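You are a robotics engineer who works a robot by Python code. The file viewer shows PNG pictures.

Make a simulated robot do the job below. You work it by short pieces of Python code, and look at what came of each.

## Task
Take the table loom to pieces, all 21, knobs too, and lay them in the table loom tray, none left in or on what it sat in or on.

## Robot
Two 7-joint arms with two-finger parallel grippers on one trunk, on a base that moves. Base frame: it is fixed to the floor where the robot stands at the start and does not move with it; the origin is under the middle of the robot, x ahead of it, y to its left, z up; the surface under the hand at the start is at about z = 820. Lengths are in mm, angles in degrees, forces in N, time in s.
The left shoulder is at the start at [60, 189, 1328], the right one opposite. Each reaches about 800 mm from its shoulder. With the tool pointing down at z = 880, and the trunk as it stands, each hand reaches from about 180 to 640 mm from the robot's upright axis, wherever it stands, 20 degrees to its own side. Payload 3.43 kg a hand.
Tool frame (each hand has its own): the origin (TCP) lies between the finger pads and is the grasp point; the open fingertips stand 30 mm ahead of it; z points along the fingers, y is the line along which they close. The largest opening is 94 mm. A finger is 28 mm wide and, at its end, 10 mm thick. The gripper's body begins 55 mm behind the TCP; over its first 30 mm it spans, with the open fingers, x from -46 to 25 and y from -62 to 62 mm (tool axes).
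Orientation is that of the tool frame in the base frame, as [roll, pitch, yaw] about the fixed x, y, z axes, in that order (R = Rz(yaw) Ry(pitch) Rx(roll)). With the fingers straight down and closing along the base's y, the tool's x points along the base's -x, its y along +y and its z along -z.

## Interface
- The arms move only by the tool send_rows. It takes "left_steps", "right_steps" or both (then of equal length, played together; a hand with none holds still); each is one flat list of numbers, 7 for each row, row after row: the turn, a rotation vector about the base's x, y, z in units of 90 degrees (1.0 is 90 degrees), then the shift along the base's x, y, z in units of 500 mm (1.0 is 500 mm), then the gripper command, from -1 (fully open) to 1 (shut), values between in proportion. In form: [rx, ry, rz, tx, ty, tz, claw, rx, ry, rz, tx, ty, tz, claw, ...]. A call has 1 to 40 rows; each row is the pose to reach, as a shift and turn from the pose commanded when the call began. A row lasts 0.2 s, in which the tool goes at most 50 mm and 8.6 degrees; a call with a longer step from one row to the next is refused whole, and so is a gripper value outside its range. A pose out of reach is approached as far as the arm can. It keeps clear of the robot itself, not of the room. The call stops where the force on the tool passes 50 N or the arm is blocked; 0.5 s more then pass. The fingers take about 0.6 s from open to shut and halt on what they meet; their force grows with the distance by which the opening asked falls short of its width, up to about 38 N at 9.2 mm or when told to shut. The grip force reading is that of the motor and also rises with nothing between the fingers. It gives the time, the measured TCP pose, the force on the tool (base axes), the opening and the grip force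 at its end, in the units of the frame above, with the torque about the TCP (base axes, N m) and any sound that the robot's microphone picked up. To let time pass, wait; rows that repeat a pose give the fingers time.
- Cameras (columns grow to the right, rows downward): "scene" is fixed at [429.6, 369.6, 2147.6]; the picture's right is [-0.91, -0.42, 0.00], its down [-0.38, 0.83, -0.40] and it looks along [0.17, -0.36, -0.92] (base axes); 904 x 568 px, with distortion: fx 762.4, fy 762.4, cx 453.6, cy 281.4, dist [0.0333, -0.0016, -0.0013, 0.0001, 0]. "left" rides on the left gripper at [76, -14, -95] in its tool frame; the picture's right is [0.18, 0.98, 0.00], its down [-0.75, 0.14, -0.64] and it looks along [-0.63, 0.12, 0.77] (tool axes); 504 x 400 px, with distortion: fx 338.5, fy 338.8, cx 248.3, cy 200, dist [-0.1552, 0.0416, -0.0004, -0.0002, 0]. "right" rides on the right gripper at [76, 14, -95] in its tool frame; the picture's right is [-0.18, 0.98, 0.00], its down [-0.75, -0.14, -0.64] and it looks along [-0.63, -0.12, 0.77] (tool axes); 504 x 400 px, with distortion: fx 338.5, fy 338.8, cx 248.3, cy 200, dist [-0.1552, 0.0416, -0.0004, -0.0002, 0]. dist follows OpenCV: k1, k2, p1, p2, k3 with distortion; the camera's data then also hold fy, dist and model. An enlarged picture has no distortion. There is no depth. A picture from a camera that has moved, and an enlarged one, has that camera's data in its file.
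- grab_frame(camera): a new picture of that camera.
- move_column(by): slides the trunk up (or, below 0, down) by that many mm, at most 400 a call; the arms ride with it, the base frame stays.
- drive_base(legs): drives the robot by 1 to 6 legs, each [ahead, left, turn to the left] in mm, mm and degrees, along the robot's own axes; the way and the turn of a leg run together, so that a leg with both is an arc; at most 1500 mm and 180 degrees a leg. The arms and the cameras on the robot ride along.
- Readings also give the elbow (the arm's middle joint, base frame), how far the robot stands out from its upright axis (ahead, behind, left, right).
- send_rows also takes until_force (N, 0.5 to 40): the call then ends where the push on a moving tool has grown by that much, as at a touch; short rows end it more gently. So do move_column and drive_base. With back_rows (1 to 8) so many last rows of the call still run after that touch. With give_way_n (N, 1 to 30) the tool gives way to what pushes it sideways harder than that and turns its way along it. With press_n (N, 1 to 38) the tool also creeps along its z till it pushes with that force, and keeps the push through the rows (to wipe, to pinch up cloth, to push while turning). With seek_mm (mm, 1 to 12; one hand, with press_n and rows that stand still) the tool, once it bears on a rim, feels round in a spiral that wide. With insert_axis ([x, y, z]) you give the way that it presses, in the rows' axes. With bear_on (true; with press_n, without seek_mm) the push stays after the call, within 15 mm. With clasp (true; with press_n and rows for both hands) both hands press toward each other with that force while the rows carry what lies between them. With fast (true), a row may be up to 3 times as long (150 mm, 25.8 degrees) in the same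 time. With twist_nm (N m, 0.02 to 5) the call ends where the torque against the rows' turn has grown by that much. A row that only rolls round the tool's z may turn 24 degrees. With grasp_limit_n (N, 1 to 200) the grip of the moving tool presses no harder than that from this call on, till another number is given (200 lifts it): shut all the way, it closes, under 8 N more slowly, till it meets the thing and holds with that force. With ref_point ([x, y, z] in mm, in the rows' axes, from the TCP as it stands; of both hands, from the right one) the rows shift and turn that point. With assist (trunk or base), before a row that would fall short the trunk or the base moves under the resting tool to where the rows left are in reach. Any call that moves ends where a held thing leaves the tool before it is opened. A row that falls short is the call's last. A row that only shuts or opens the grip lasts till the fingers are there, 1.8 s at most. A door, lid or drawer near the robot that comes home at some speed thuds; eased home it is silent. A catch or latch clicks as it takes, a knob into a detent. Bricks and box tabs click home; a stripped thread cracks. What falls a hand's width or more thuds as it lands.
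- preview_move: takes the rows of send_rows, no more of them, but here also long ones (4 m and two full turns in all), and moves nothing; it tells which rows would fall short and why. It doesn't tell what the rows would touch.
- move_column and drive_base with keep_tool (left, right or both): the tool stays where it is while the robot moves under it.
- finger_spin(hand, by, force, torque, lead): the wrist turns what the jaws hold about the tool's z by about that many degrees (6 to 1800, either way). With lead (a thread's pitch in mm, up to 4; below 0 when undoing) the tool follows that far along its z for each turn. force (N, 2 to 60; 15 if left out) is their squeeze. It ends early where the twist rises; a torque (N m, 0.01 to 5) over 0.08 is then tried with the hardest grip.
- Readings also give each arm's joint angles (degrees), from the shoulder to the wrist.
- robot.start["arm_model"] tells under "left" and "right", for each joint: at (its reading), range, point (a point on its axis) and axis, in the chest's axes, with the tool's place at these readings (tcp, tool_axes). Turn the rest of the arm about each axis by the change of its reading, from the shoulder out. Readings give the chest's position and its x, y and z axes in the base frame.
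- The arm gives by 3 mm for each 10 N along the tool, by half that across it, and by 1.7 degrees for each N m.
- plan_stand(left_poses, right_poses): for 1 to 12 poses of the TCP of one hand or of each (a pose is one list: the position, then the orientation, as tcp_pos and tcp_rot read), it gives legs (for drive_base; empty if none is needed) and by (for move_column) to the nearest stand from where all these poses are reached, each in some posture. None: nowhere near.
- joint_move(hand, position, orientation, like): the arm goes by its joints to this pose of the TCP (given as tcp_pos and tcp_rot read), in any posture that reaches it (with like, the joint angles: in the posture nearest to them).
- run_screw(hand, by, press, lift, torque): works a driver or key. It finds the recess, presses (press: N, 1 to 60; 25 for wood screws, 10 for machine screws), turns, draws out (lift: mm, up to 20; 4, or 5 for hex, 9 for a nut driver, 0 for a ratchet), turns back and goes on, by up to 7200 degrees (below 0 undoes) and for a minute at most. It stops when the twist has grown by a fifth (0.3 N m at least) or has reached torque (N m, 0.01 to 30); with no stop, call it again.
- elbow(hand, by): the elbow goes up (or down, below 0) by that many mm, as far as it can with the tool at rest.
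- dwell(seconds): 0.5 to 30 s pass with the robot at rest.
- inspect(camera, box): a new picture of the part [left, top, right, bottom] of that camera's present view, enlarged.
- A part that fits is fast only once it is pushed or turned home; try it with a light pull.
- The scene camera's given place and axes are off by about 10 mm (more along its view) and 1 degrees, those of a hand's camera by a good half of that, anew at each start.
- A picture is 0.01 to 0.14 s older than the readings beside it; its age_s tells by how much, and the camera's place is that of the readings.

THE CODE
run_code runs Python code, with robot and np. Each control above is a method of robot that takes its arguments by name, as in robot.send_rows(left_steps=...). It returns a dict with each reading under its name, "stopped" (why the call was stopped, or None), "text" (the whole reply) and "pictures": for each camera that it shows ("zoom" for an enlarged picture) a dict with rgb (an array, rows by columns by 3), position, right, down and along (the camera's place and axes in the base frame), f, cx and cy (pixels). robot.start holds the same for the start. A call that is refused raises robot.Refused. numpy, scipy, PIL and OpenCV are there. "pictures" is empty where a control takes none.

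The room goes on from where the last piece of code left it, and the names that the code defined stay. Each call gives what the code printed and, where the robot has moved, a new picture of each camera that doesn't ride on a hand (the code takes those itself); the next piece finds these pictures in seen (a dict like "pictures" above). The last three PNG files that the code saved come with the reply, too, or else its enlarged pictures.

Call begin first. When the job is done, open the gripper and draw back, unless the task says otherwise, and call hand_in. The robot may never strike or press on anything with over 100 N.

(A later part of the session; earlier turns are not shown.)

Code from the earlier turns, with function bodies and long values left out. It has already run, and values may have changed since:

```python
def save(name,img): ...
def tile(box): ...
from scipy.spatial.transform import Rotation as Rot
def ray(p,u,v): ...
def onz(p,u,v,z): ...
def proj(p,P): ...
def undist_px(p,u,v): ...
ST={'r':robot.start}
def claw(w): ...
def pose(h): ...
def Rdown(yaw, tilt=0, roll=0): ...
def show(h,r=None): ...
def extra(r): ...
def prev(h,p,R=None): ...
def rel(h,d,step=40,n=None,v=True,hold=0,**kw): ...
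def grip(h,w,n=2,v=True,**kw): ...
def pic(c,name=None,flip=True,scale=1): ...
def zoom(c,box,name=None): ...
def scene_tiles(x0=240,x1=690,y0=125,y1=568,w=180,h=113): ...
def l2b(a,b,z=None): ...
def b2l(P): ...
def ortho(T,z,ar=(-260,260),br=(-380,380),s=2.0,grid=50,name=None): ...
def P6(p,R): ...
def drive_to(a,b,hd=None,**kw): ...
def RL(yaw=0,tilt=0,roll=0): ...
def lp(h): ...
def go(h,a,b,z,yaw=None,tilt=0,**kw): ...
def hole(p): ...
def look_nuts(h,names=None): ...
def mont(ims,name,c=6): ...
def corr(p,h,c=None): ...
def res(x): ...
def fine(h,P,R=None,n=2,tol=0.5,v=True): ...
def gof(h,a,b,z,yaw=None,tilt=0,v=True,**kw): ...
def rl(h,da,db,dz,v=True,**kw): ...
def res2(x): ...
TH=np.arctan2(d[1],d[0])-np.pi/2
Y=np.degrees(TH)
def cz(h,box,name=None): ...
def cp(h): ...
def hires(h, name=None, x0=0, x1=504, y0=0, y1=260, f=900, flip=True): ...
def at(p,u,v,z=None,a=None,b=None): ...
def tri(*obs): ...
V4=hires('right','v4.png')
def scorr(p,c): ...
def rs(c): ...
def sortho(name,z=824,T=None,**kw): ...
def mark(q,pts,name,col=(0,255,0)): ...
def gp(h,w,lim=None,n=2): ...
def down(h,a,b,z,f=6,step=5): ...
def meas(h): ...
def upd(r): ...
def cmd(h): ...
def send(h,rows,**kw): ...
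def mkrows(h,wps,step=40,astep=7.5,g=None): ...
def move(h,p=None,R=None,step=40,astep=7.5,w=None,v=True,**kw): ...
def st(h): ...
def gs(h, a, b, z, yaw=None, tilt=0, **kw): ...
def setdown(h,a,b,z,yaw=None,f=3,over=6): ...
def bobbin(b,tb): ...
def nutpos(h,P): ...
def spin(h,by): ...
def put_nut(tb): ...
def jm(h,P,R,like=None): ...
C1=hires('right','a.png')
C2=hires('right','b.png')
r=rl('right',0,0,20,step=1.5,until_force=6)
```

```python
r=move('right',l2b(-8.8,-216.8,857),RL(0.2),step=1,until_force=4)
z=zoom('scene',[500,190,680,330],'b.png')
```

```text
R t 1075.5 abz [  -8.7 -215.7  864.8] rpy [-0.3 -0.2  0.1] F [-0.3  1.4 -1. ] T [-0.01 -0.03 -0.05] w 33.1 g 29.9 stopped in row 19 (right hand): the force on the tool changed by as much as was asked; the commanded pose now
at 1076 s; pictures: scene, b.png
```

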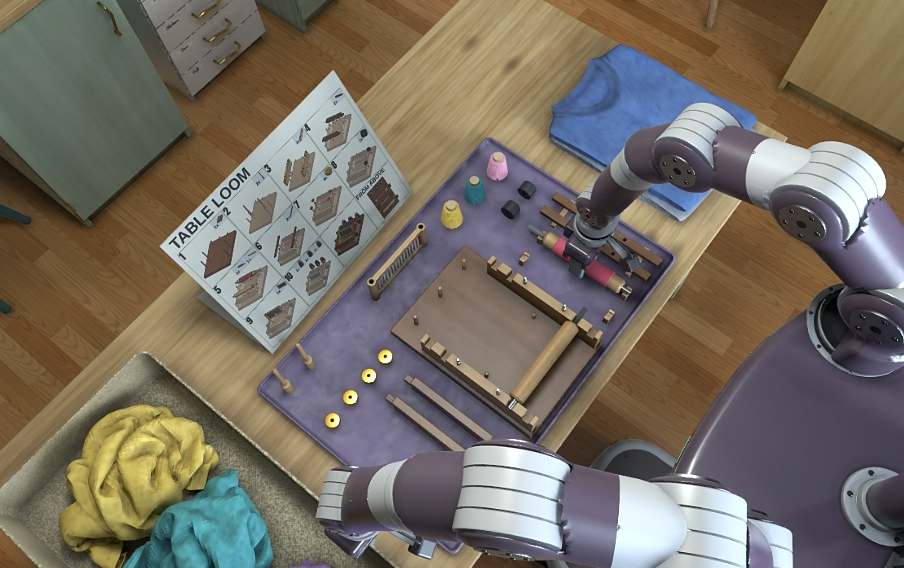

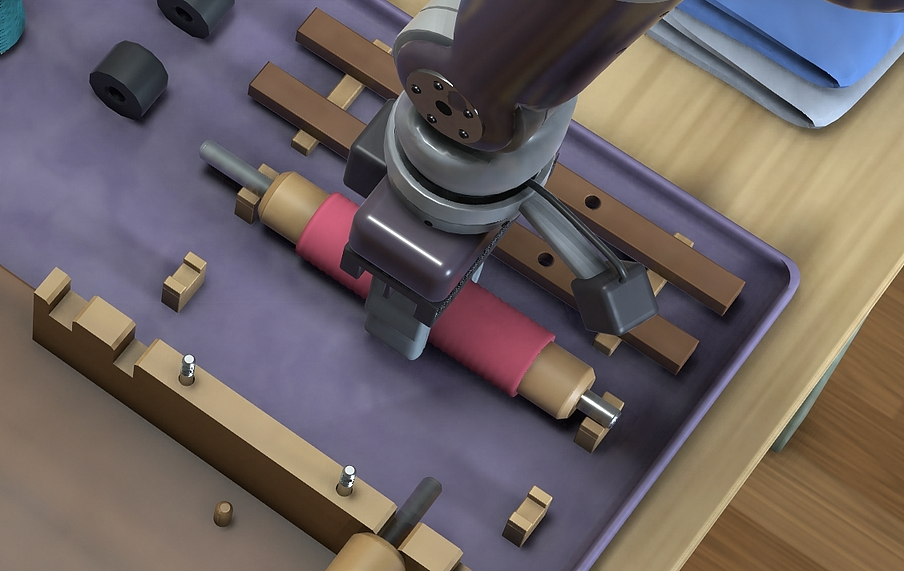

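```python
gp('right',43); rl('right',0,0,40,step=8,v=False); rl('right',0,0,90,step=25,v=False)
gs('right',-70,-3,1000,-90,w=48,v=False); gs('right',-70,-3,945,-90,step=15); print(ST['r']['right_joint angles'])
r=move('right',l2b(-70,-3,903),RL(-90),step=4,until_force=5); assert not r['stopped']
r=gp('right',0,30); assert 24<r['right_gripper_width']<30
r=rl('right',0,0,20,step=1.5,until_force=6); assert not r['stopped']
rl('right',0,0,60,step=12,v=False)
gs('right',-8.5,-159.8,985,0.2,step=20,astep=6)
gs('right',-8.5,-159.8,882,0.2,step=12)
z=zoom('scene',[490,200,670,340],'b.png'); q=hires('right','a.png')
```

```text
R t 1076.7 abz [  -8.1 -215.5  865.8] rpy [-0.3 -0.1  0.1] F [0.2 0.1 0.1] T [ 0.    0.   -0.01] w 43.0 g 0.1  
R t 1083.9 abz [-69.9  -2.4 945.5] rpy [  0.1  -0.  -90.1] F [ 0.5 -0.1 -0.3] T [-0.    0.02 -0.01] w 48.0 g 0.1  
[-29.3, 42.3, 40.2, 80.6, 0.0, 16.7, 119.5]
R t 1086.5 abz [-69.8  -2.7 902.3] rpy [  0.1  -0.  -90.1] F [-0.9 -0.1  0.2] T [0.   0.   0.02] w 48.0 g 0.1  
R t 1087.9 abz [-69.2  -2.4 901.8] rpy [ -0.1  -0.1 -89.9] F [ 0.1 -0.  -0.3] T [-0.02 -0.01 -0.03] w 27.0 g 27.7  
R t 1091.0 abz [-69.7  -1.8 922.7] rpy [ -0.1  -0.1 -89.9] F [ 0.4 -0.7 -1.6] T [ 0.01 -0.05  0.  ] w 27.0 g 28.4  
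R t 1095.9 abz [  -8.4 -159.5  984.3] rpy [0.  0.6 0.3] F [ 0.  -0.8 -2. ] T [-0.01  0.01  0.  ] w 27.0 g 27.9  
R t 1098.1 abz [  -7.8 -159.9  883.1] rpy [0.2 0.  0.1] F [-0.3 -0.3 -0.7] T [ 0.   -0.02 -0.01] w 27.0 g 28.3
at 1098 s; pictures: scene, b.png, a.png
```

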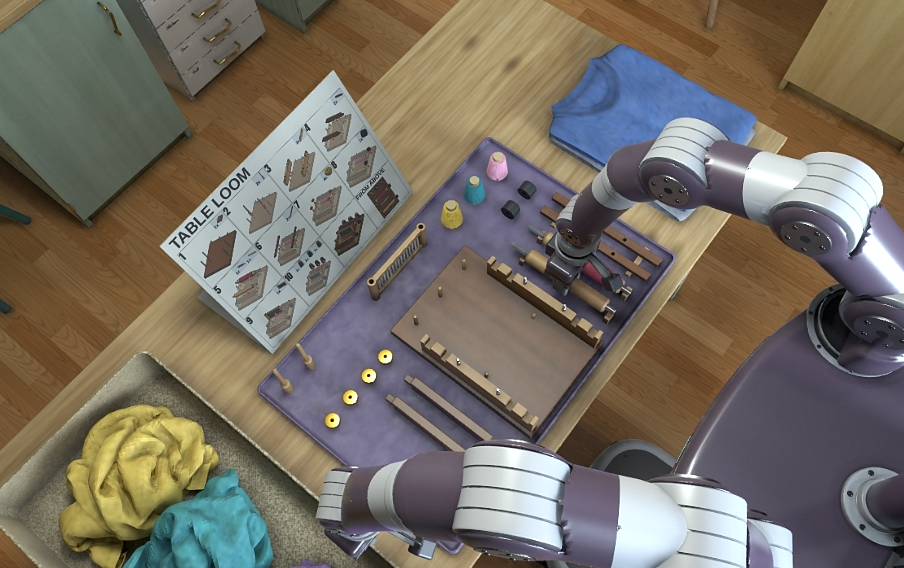

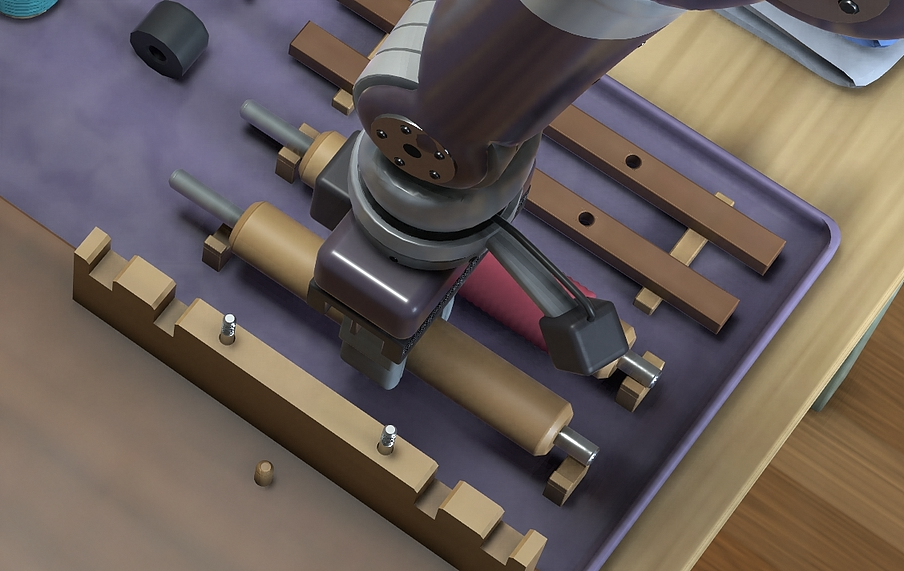

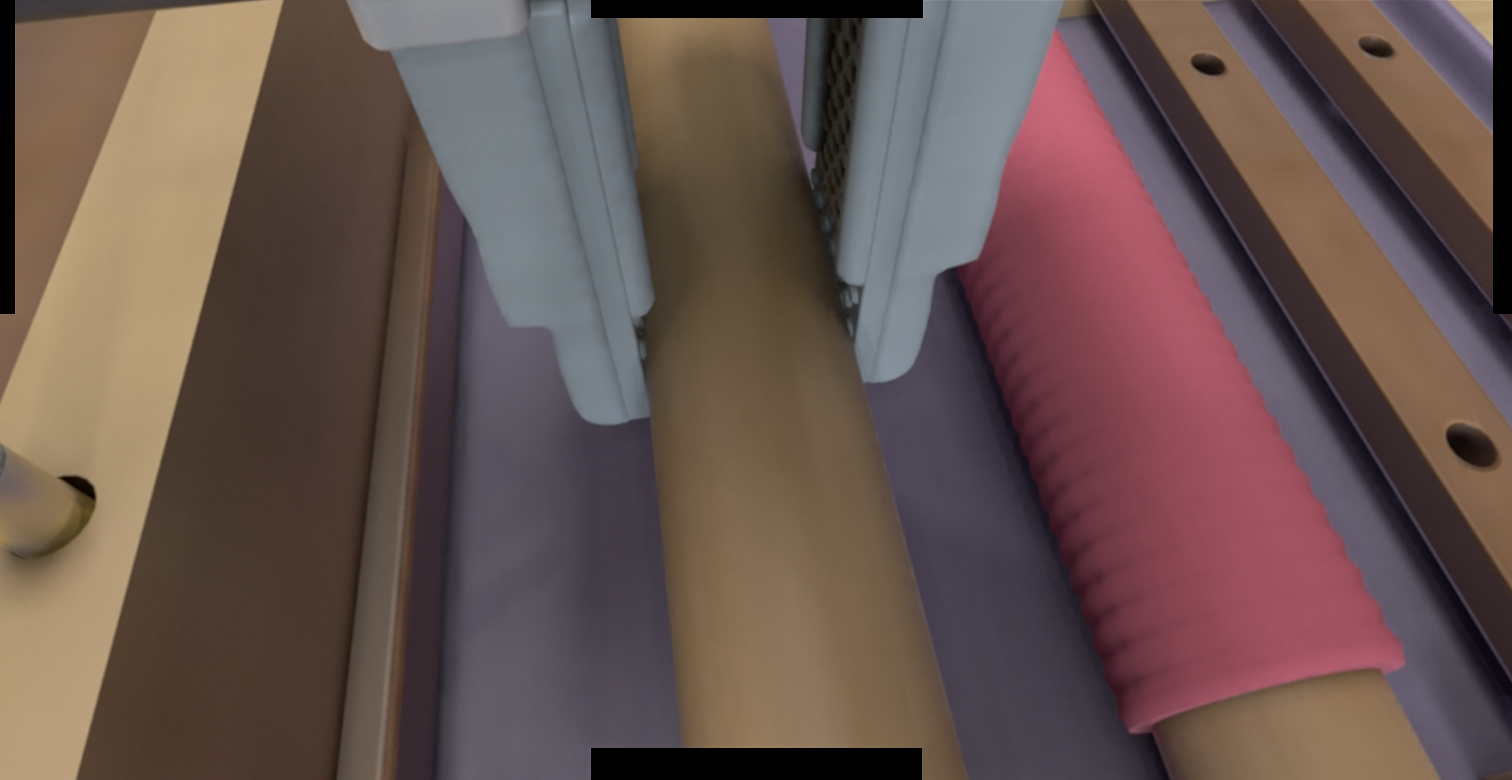

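```python
r=move('right',l2b(-8.8,-159.8,857),RL(0.2),step=1,until_force=4)
z=zoom('scene',[490,200,670,340],'b.png')
```

```text
R t 1102.7 abz [  -8.9 -158.7  863.5] rpy [ 0.3  0.2 -0. ] F [-0.2  4.3 -1.5] T [ 0.13 -0.05 -0.02] w 27.0 g 27.8 stopped in row 20 (right hand): the force on the tool changed by as much as was asked; the commanded pose now
at 1103 s; pictures: scene, b.png
```

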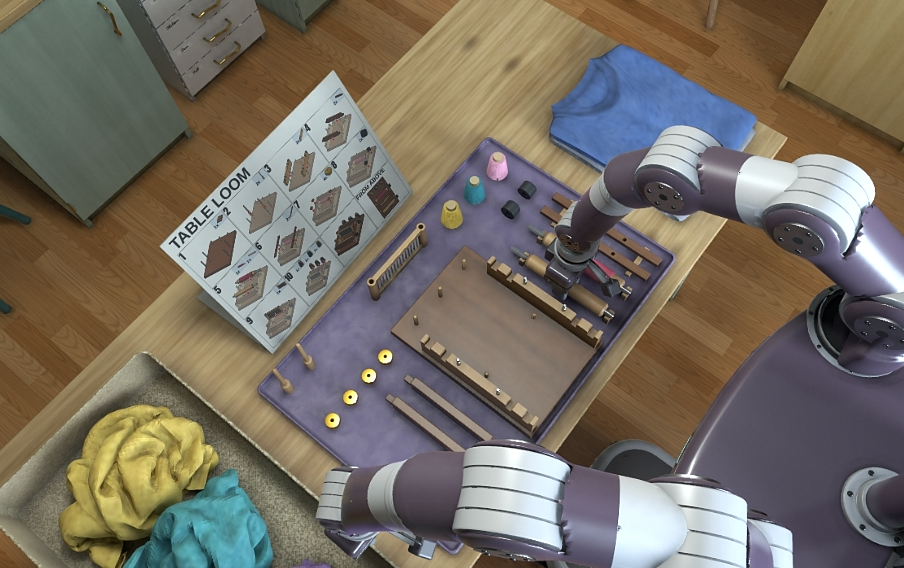

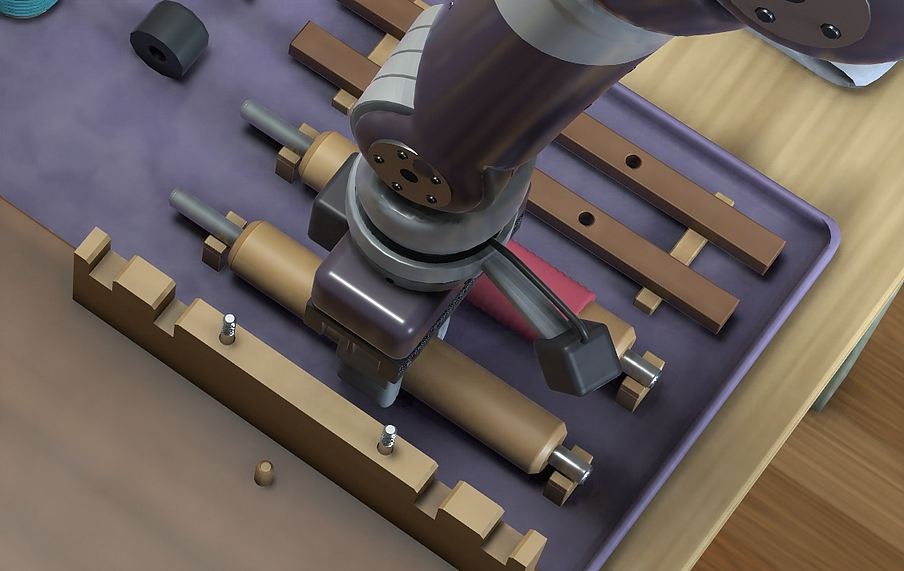

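```python
rl('right',0,1.0,0,n=1,hold=1)
gp('right',36); rl('right',0,0,40,step=8,v=False); rl('right',0,0,100,step=25,v=False)
gs('right',-60,-400,1060,0,v=False)
gs('left',0,100,1020,0,w=36,v=False); gs('left',0,-95,1000,0,v=False); gs('left',0,-95,955,0,step=15)
q=hires('left'); mark(q,[(42,-95,916),(-42,-95,916),(0,-87,895),(0,-103,895)],'b.png'); print(ST['r']['left_joint angles'])
```

```text
R t 1103.5 abz [  -8.7 -158.5  863.6] rpy [0.1 0.2 0.2] F [-0.6  1.9  0. ] T [ 0.   0.1 -0.1] w 27.0 g 29.1  
R t 1104.2 abz [  -8.3 -158.9  865.1] rpy [0.2 0.3 0.2] F [-0.2  0.3 -0.5] T [-0.   -0.02 -0.02] w 36.1 g 0.1  
L t 1113.6 abz [ -0.6 -94.1 954.3] rpy [ 0.   0.2 -0. ] F [-0.   0.8 -0.2] T [-0.02 -0.    0.04] w 36.1 g 0.0  
[-34.8, 60.6, 23.2, 59.3, 0.3, 36.9, 34.5]
at 1114 s; pictures: scene, b.png
```

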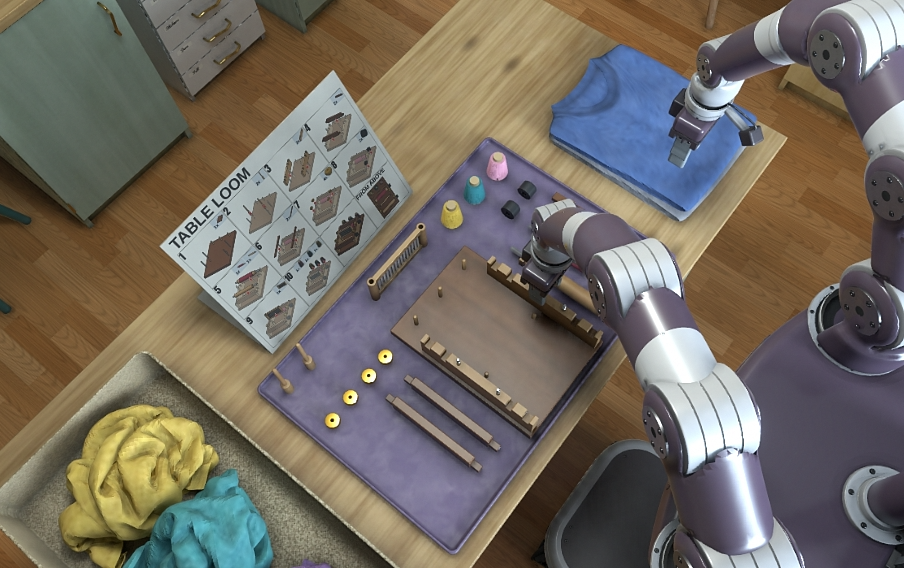

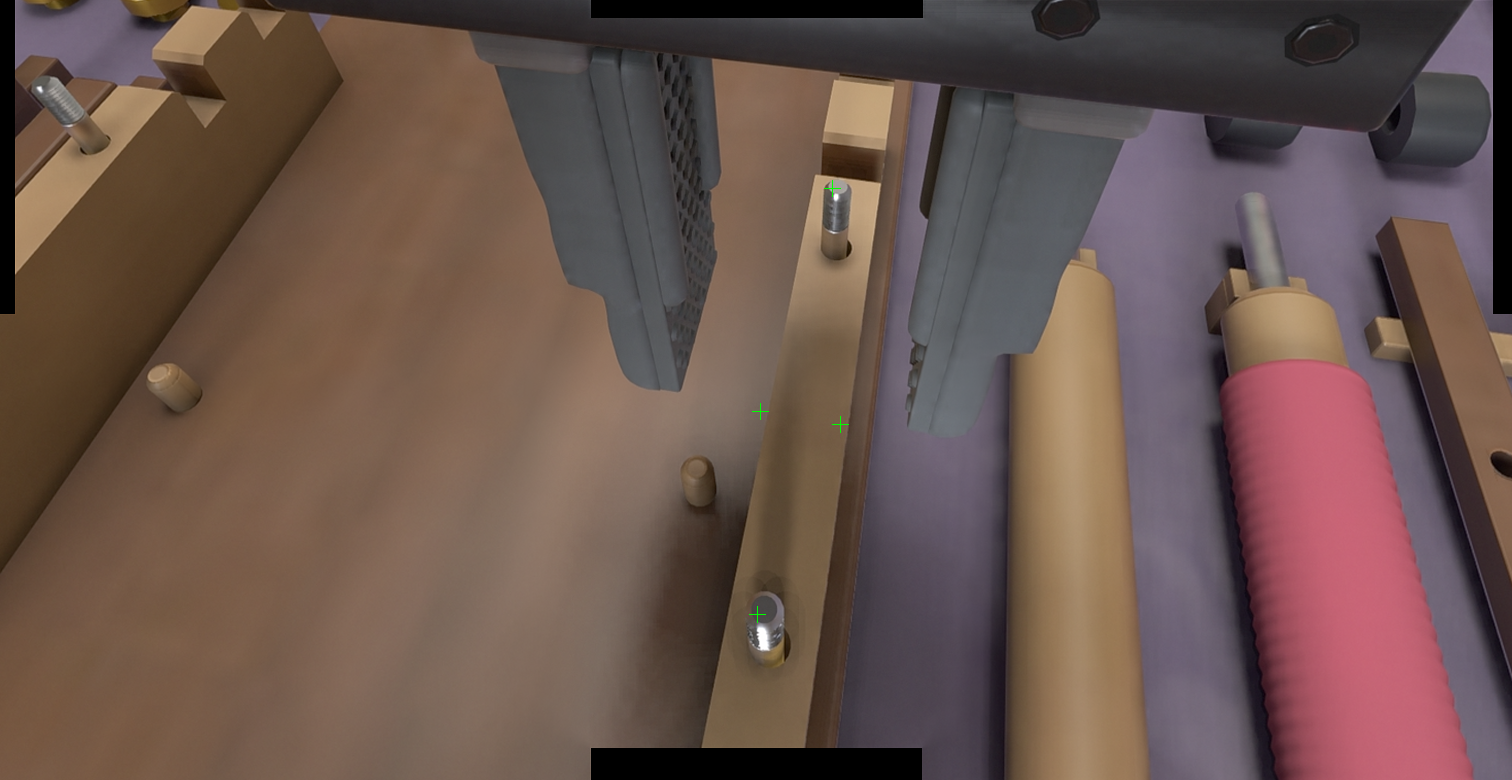

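```python
r=move('left',l2b(0,-96,907),RL(0),step=4,until_force=5); assert not r['stopped']
r=gp('left',0,30); assert 13<r['left_gripper_width']<17
def liftoff(h,ztop,dz=15):
    Rz=Rot.from_euler('z',-TH)
    for i in range(14):
        if lp(h)[2]>ztop: return True
        F=Rz.apply(ST['r'].get(h+'_mean force',ST['r'][h+'_contact_force']))
        c=np.clip(np.where(np.abs(F[:2])>1.2,F[:2]*0.25,0),-1,1)
        r=rl(h,c[0],c[1],dz,step=1.5,hold=2,until_force=5)
        if r['stopped']: return False
    return False
print(liftoff('left',992))
z=zoom('scene',[380,220,660,450],'b.png')
```

```text
L t 1116.5 abz [ -0.5 -95.  907.3] rpy [ 0.   0.2 -0. ] F [0.6 0.8 0. ] T [-0.   -0.02  0.  ] w 36.1 g 0.0  
L t 1117.7 abz [  0.1 -95.  907.6] rpy [ 0.   0.1 -0.1] F [-0.3  0.2 -0. ] T [ 0.   -0.1  -0.04] w 15.5 g 30.7  
L t 1120.3 abz [ -0.4 -95.5 922.8] rpy [ 0.   0.1 -0.1] F [-0.6 -0.3 -1.1] T [-0.01  0.02  0.01] w 15.5 g 31.3  
L t 1122.9 abz [ -0.8 -95.9 936.8] rpy [ 0.   0.2 -0.1] F [-1.4 -0.  -1.5] T [-0.01  0.07 -0.01] w 15.5 g 30.9  
L t 1126.3 abz [ -0.4 -95.2 952.6] rpy [ 0.   0.2 -0.1] F [-0.8  0.1 -1.3] T [0.02 0.05 0.  ] w 15.5 g 31.4  
L t 1128.9 abz [  1.  -95.1 965.8] rpy [ 0.   0.2 -0. ] F [-1.3 -0.1 -1.4] T [ 0.04  0.05 -0.01] w 15.5 g 31.0  
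L t 1131.7 abz [ -0.7 -95.  983.1] rpy [ 0.   0.2 -0.1] F [-0.1  0.5 -1.2] T [ 0.03 -0.    0.  ] w 15.5 g 31.3  
L t 1134.3 abz [  0.1 -94.1 998.2] rpy [ 0.   0.1 -0.1] F [ 0.2  0.3 -0.9] T [0.02 0.01 0.02] w 15.5 g 30.3  
True
at 1134 s; pictures: scene, b.png
```

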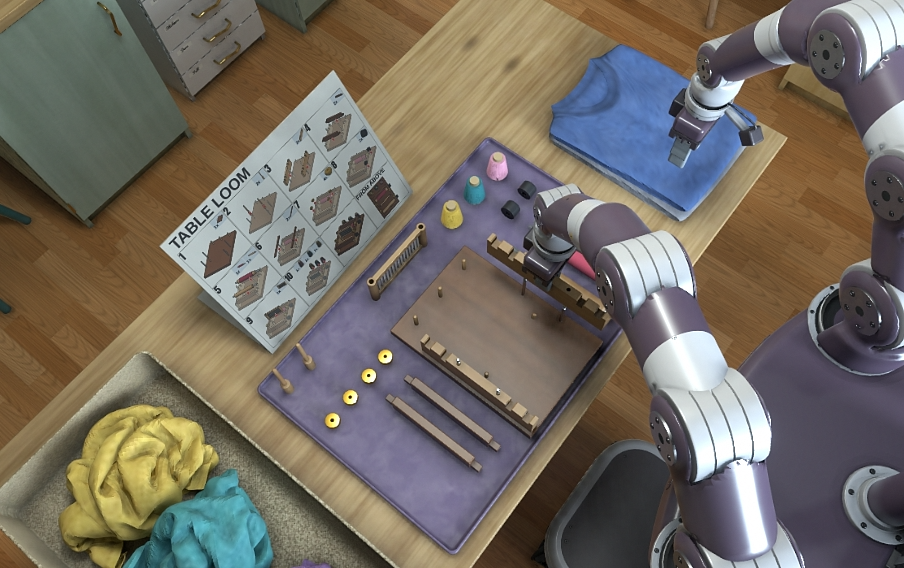

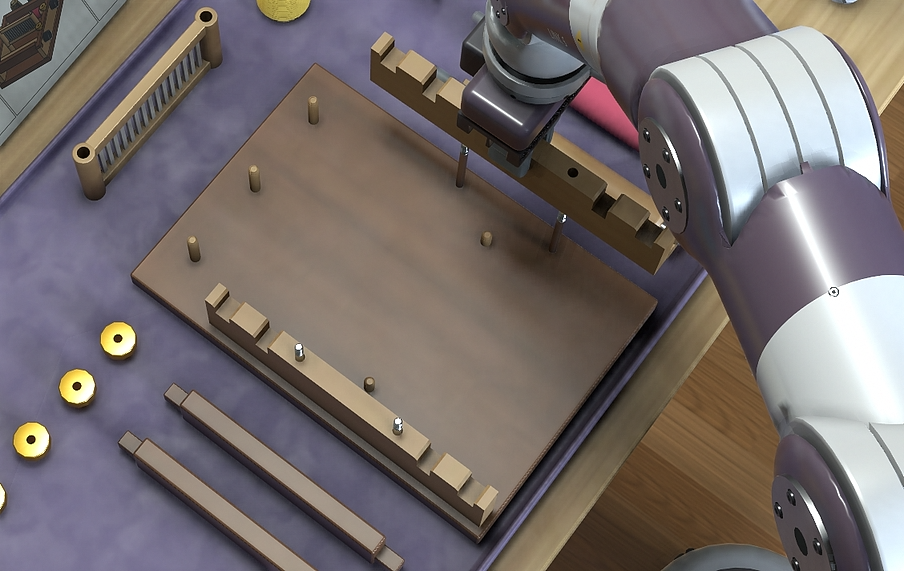

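```python
rl('left',0,0,17,step=10,v=False)
gs('left',8,302,1015,0,step=25)
r=setdown('left',8,302,887,0,over=5); assert r['stopped']
gp('left',30); rl('left',0,0,40,step=8,v=False); rl('left',0,0,70,step=25,v=False)
q=hires('left','a.png')
gs('left',0,95,1000,0,w=36,v=False); gs('left',0,95,955,0,step=15)
q=hires('left'); mark(q,[(42,95,916),(-42,95,916),(0,87,895),(0,103,895)],'b.png'); print(ST['r']['left_joint angles'])
```

```text
L t 1139.4 abz [   9.2  301.4 1014. ] rpy [-0.2 -0.3 -0.1] F [ 0.6 -0.5 -0.5] T [-0.   -0.02  0.03] w 15.5 g 31.2  
L t 1143.5 abz [  8.5 302.9 887.4] rpy [-0.1  0.  -0.1] F [ 0.   0.  -0.2] T [ 0.02  0.12 -0.02] w 15.5 g 31.2 stopped in row 11 (left hand): the force on the tool changed by as much as was asked; the commanded pose now l 
L t 1144.2 abz [  8.1 302.8 887.5] rpy [-0.1  0.  -0.1] F [ 0.3  0.1 -0.2] T [0.01 0.03 0.04] w 29.5 g 0.0  
L t 1150.2 abz [ -1.9  96.  954.7] rpy [0.1 0.1 0.4] F [ 0.4  0.2 -0.3] T [0.02 0.03 0.01] w 35.7 g 0.1  
[-12.6, 45.8, 34.8, 77.0, 0.1, 22.3, 13.0]
at 1150 s; pictures: scene, a.png, b.png
```

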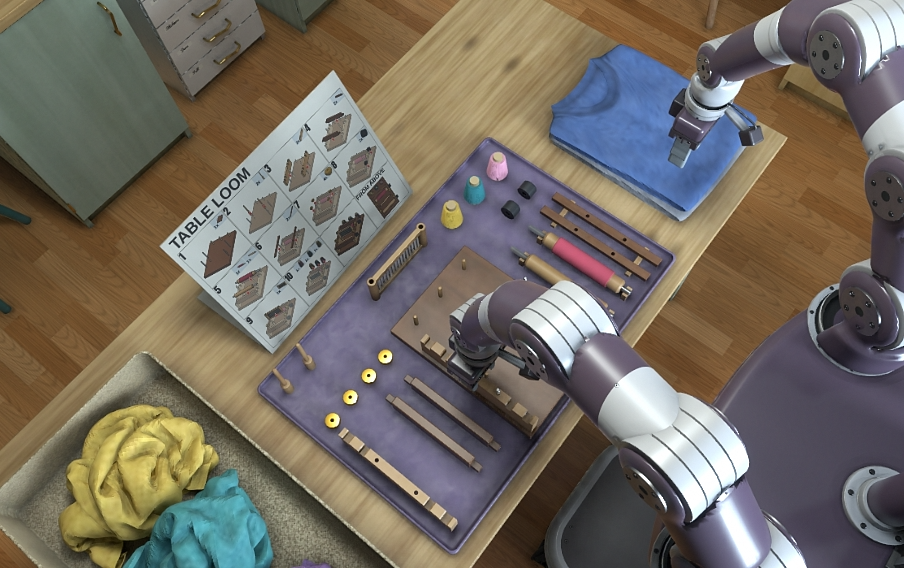

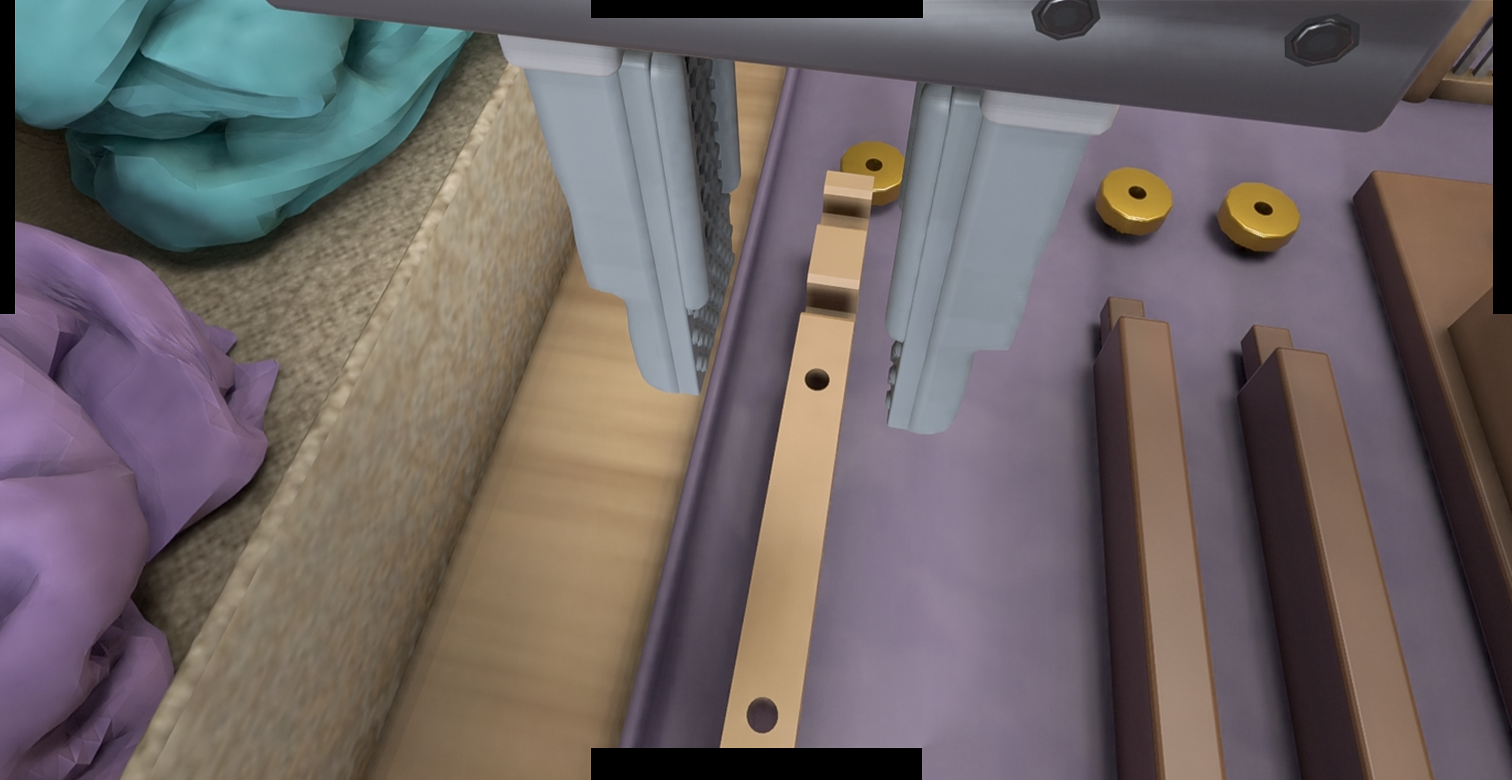

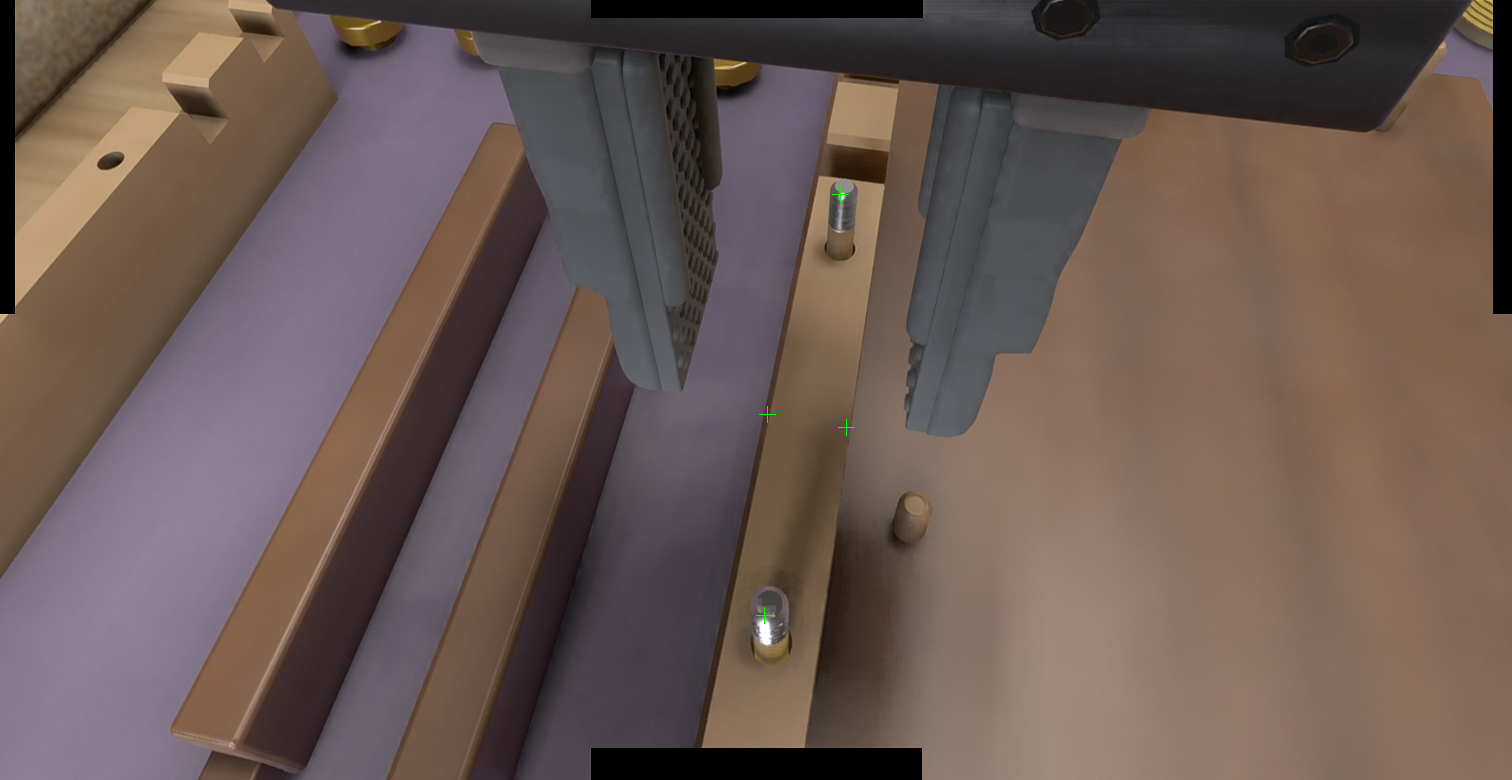

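```python
r=move('left',l2b(0,94.5,907),RL(0),step=4,until_force=5); assert not r['stopped']
r=gp('left',0,30); assert 13<r['left_gripper_width']<17
ok=liftoff('left',992); print(ok)
z=zoom('scene',[380,220,660,450],'b.png')
```

```text
L t 1153.0 abz [  1.5  97.  907.3] rpy [-0.1  0.   0.1] F [ 0.6  0.2 -0.4] T [ 0.01 -0.03  0.01] w 35.7 g 0.0  
L t 1154.2 abz [ -0.2  94.6 908.5] rpy [-0.2 -0.  -0.1] F [ 0.3 -0.8  1.2] T [-0.   -0.27 -0.04] w 15.4 g 31.9  
L t 1155.5 abz [  0.1  94.7 908.5] rpy [-0.3 -0.  -0.1] F [ 0.8 -2.2  1. ] T [-0.04 -0.06 -0.03] w 15.4 g 31.1 stopped in row 4 (left hand): the force on the tool changed by as much as was asked; the commanded pose now li 
False
at 1155 s; pictures: scene, b.png
```

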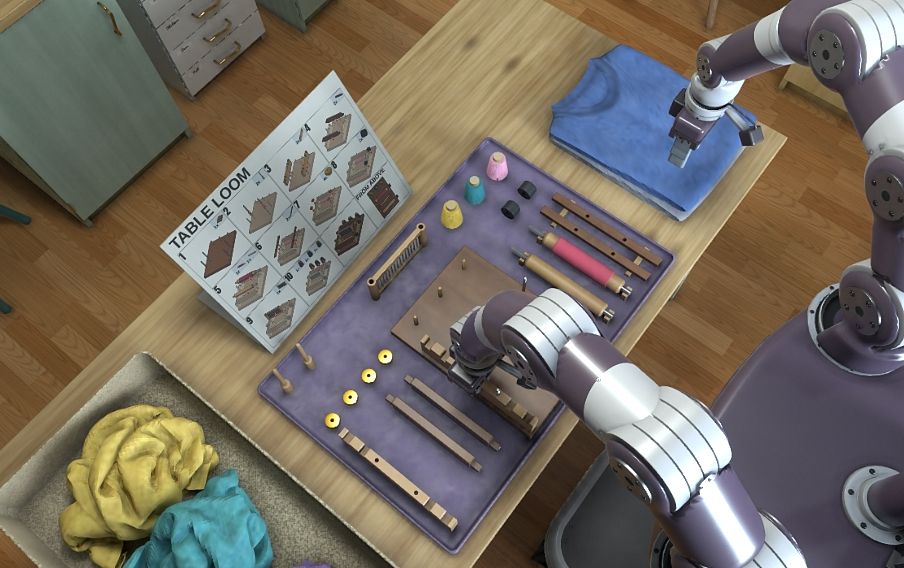

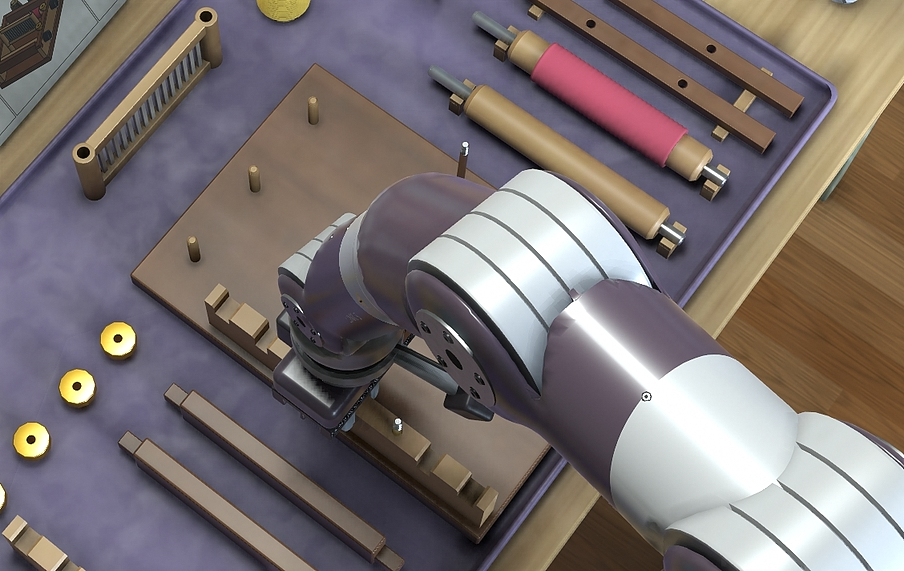

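```python
gp('left',24); gp('left',0,30)
for i in range(3):
    r=rl('left',0,0,1,n=1,hold=2)
q=hires('left','a.png')
```

```text
L t 1156.4 abz [  0.3  94.9 908.7] rpy [-0.2  0.  -0.1] F [ 0.9 -1.8  0.1] T [-0.   -0.03  0.01] w 23.6 g 0.0  
L t 1157.3 abz [  0.8  94.6 908.3] rpy [-0.1  0.  -0.2] F [-0.1 -0.9  0.1] T [ 0.04 -0.08  0.06] w 15.5 g 30.5  
L t 1157.9 abz [  0.2  94.7 908.6] rpy [ 0.   0.1 -0.1] F [ 0.8 -2.  -0. ] T [-0.03  0.02  0.03] w 15.5 g 30.7  
L t 1158.6 abz [  0.3  94.3 909.6] rpy [ 0.   0.1 -0.1] F [-0.3 -0.   0.9] T [0.03 0.03 0.01] w 15.5 g 30.5  
L t 1159.4 abz [  2.9  94.1 913.3] rpy [ 0.   0.1 -0.1] F [-0.1 -1.2 -1.6] T [-0.05 -0.02  0.  ] w 15.5 g 30.1
at 1159 s; pictures: scene, a.png
```

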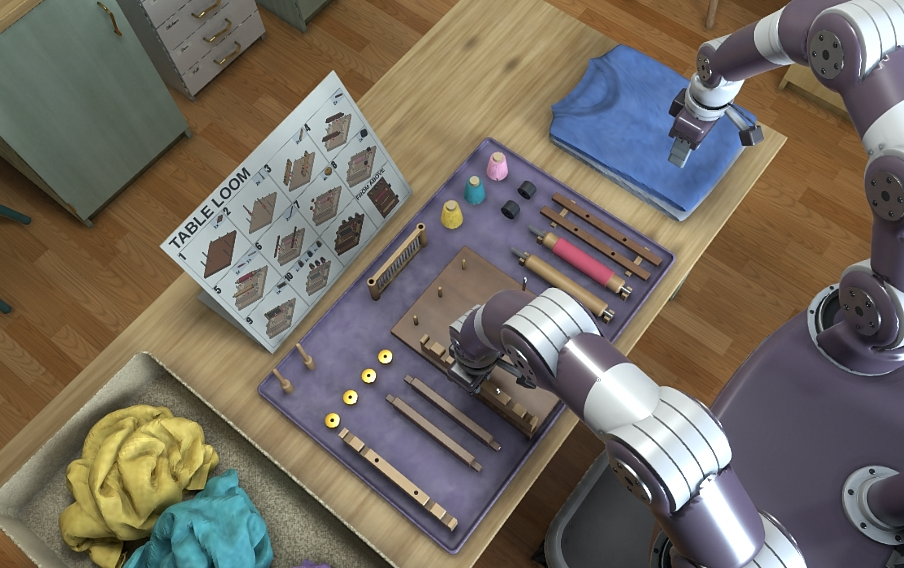

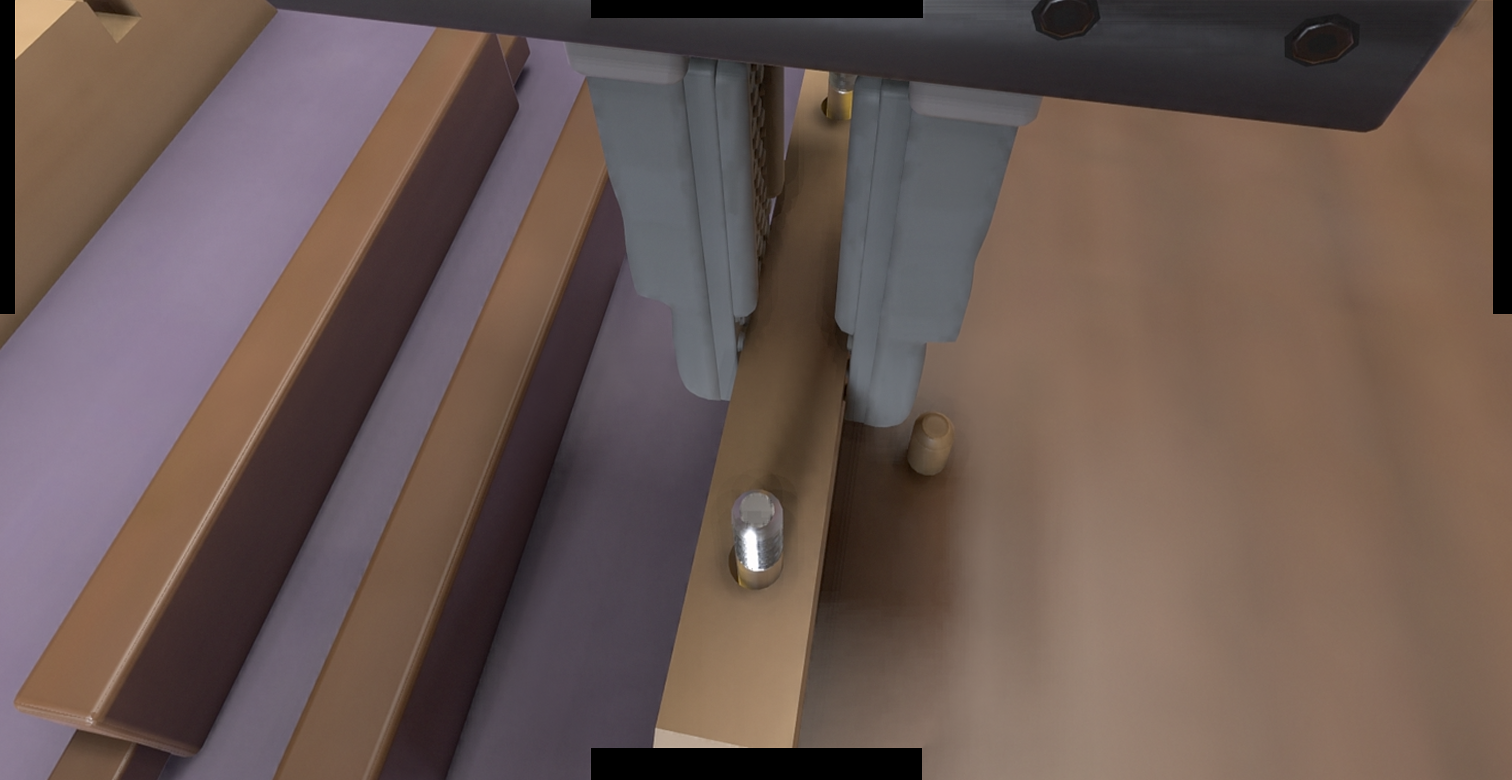

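```python
rl('left',0,-0.5,2,n=2,hold=2)
ok=liftoff('left',992); print(ok)
z=zoom('scene',[380,220,660,450],'b.png')
```

```text
L t 1160.3 abz [  3.4  94.2 912.3] rpy [ 0.   0.1 -0.1] F [ 0.5 -0.7 -1.1] T [-0.04  0.02 -0.01] w 15.5 g 30.6  
L t 1162.9 abz [  1.4  93.8 929.6] rpy [ 0.   0.1 -0.1] F [-0.   0.1 -1. ] T [0.06 0.02 0.02] w 15.5 g 30.7  
L t 1165.5 abz [  1.1  95.  943.6] rpy [ 0.   0.1 -0.1] F [ 0.1 -0.2 -1.2] T [ 0.   -0.02  0.04] w 15.5 g 30.8  
L t 1168.1 abz [  2.1  95.3 958. ] rpy [-0.1  0.1 -0.1] F [-0.3 -1.4 -1.4] T [-0.09 -0.    0.01] w 15.5 g 30.3  
L t 1170.9 abz [  1.6  94.7 973.7] rpy [ 0.   0.1 -0.1] F [-0.   0.1 -0.9] T [-0.01 -0.   -0.03] w 15.5 g 30.8  
L t 1173.5 abz [  1.3  94.7 987.9] rpy [ 0.   0.1 -0.1] F [-0.1  0.4 -1.6] T [0.02 0.01 0.02] w 15.5 g 30.6  
L t 1176.1 abz [   2.5   94.4 1003.9] rpy [ 0.   0.1 -0.1] F [ 0.2  0.1 -1. ] T [-0.01  0.01  0.  ] w 15.5 g 30.7  
True
at 1176 s; pictures: scene, b.png
```

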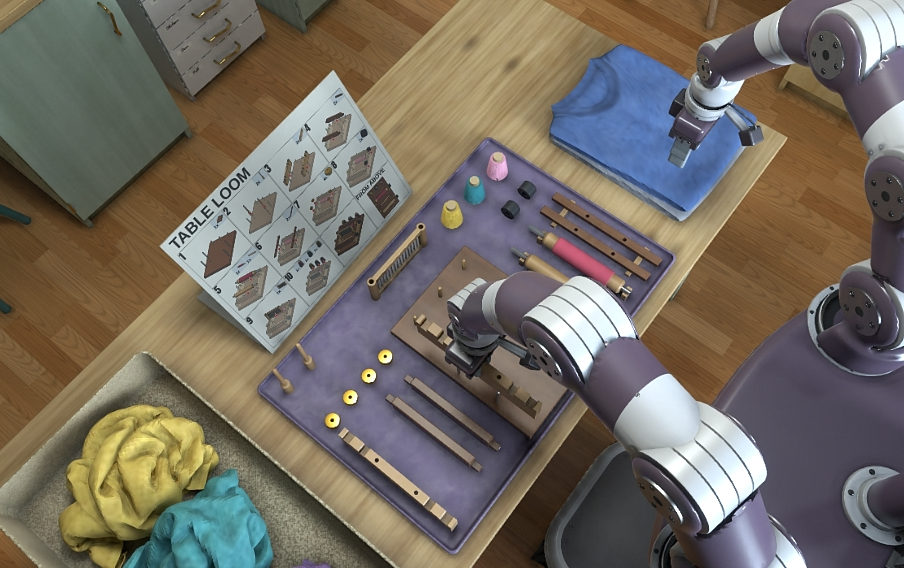

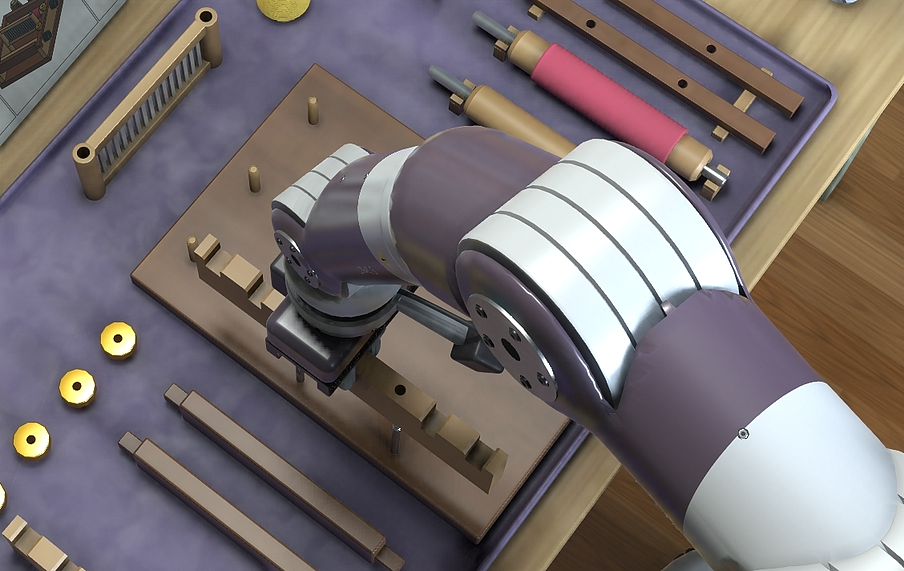

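```python
gs('left',8,251,1008,0,step=25)
r=setdown('left',8,251,888,0,over=6); assert r['stopped']
gp('left',27); rl('left',0,0,40,step=8,v=False); rl('left',0,0,110,step=25,v=False)
gs('left',-120,380,1090,0,w=94,v=False)
gs('right',-120,-380,1090,0,w=94,v=False)
r=drive_to(-600,0,Y)
T1=scene_tiles(); _=sortho('o.png',T=T1,grid=0)
```

```text
L t 1178.1 abz [   6.5  251.  1008.7] rpy [-0.1 -0.3  0.4] F [-0.1 -0.1 -1.9] T [-0.02  0.    0.  ] w 15.5 g 30.2  
L t 1182.3 abz [  6.1 251.5 889. ] rpy [-0.1  0.  -0.2] F [ 0.6 -0.2  0.1] T [0.01 0.08 0.01] w 15.5 g 30.6 stopped in row 10 (left hand): the force on the tool changed by as much as was asked; the commanded pose now l 
L t 1183.0 abz [  7.7 249.8 888.5] rpy [-0.1  0.1 -0.2] F [0.2 0.  0.2] T [ 0.02 -0.03  0.02] w 26.4 g 0.1  
None [-31.0, 69.2, -14.2] [-598.2    0. ]
at 1191 s; pictures: scene, o.png
```

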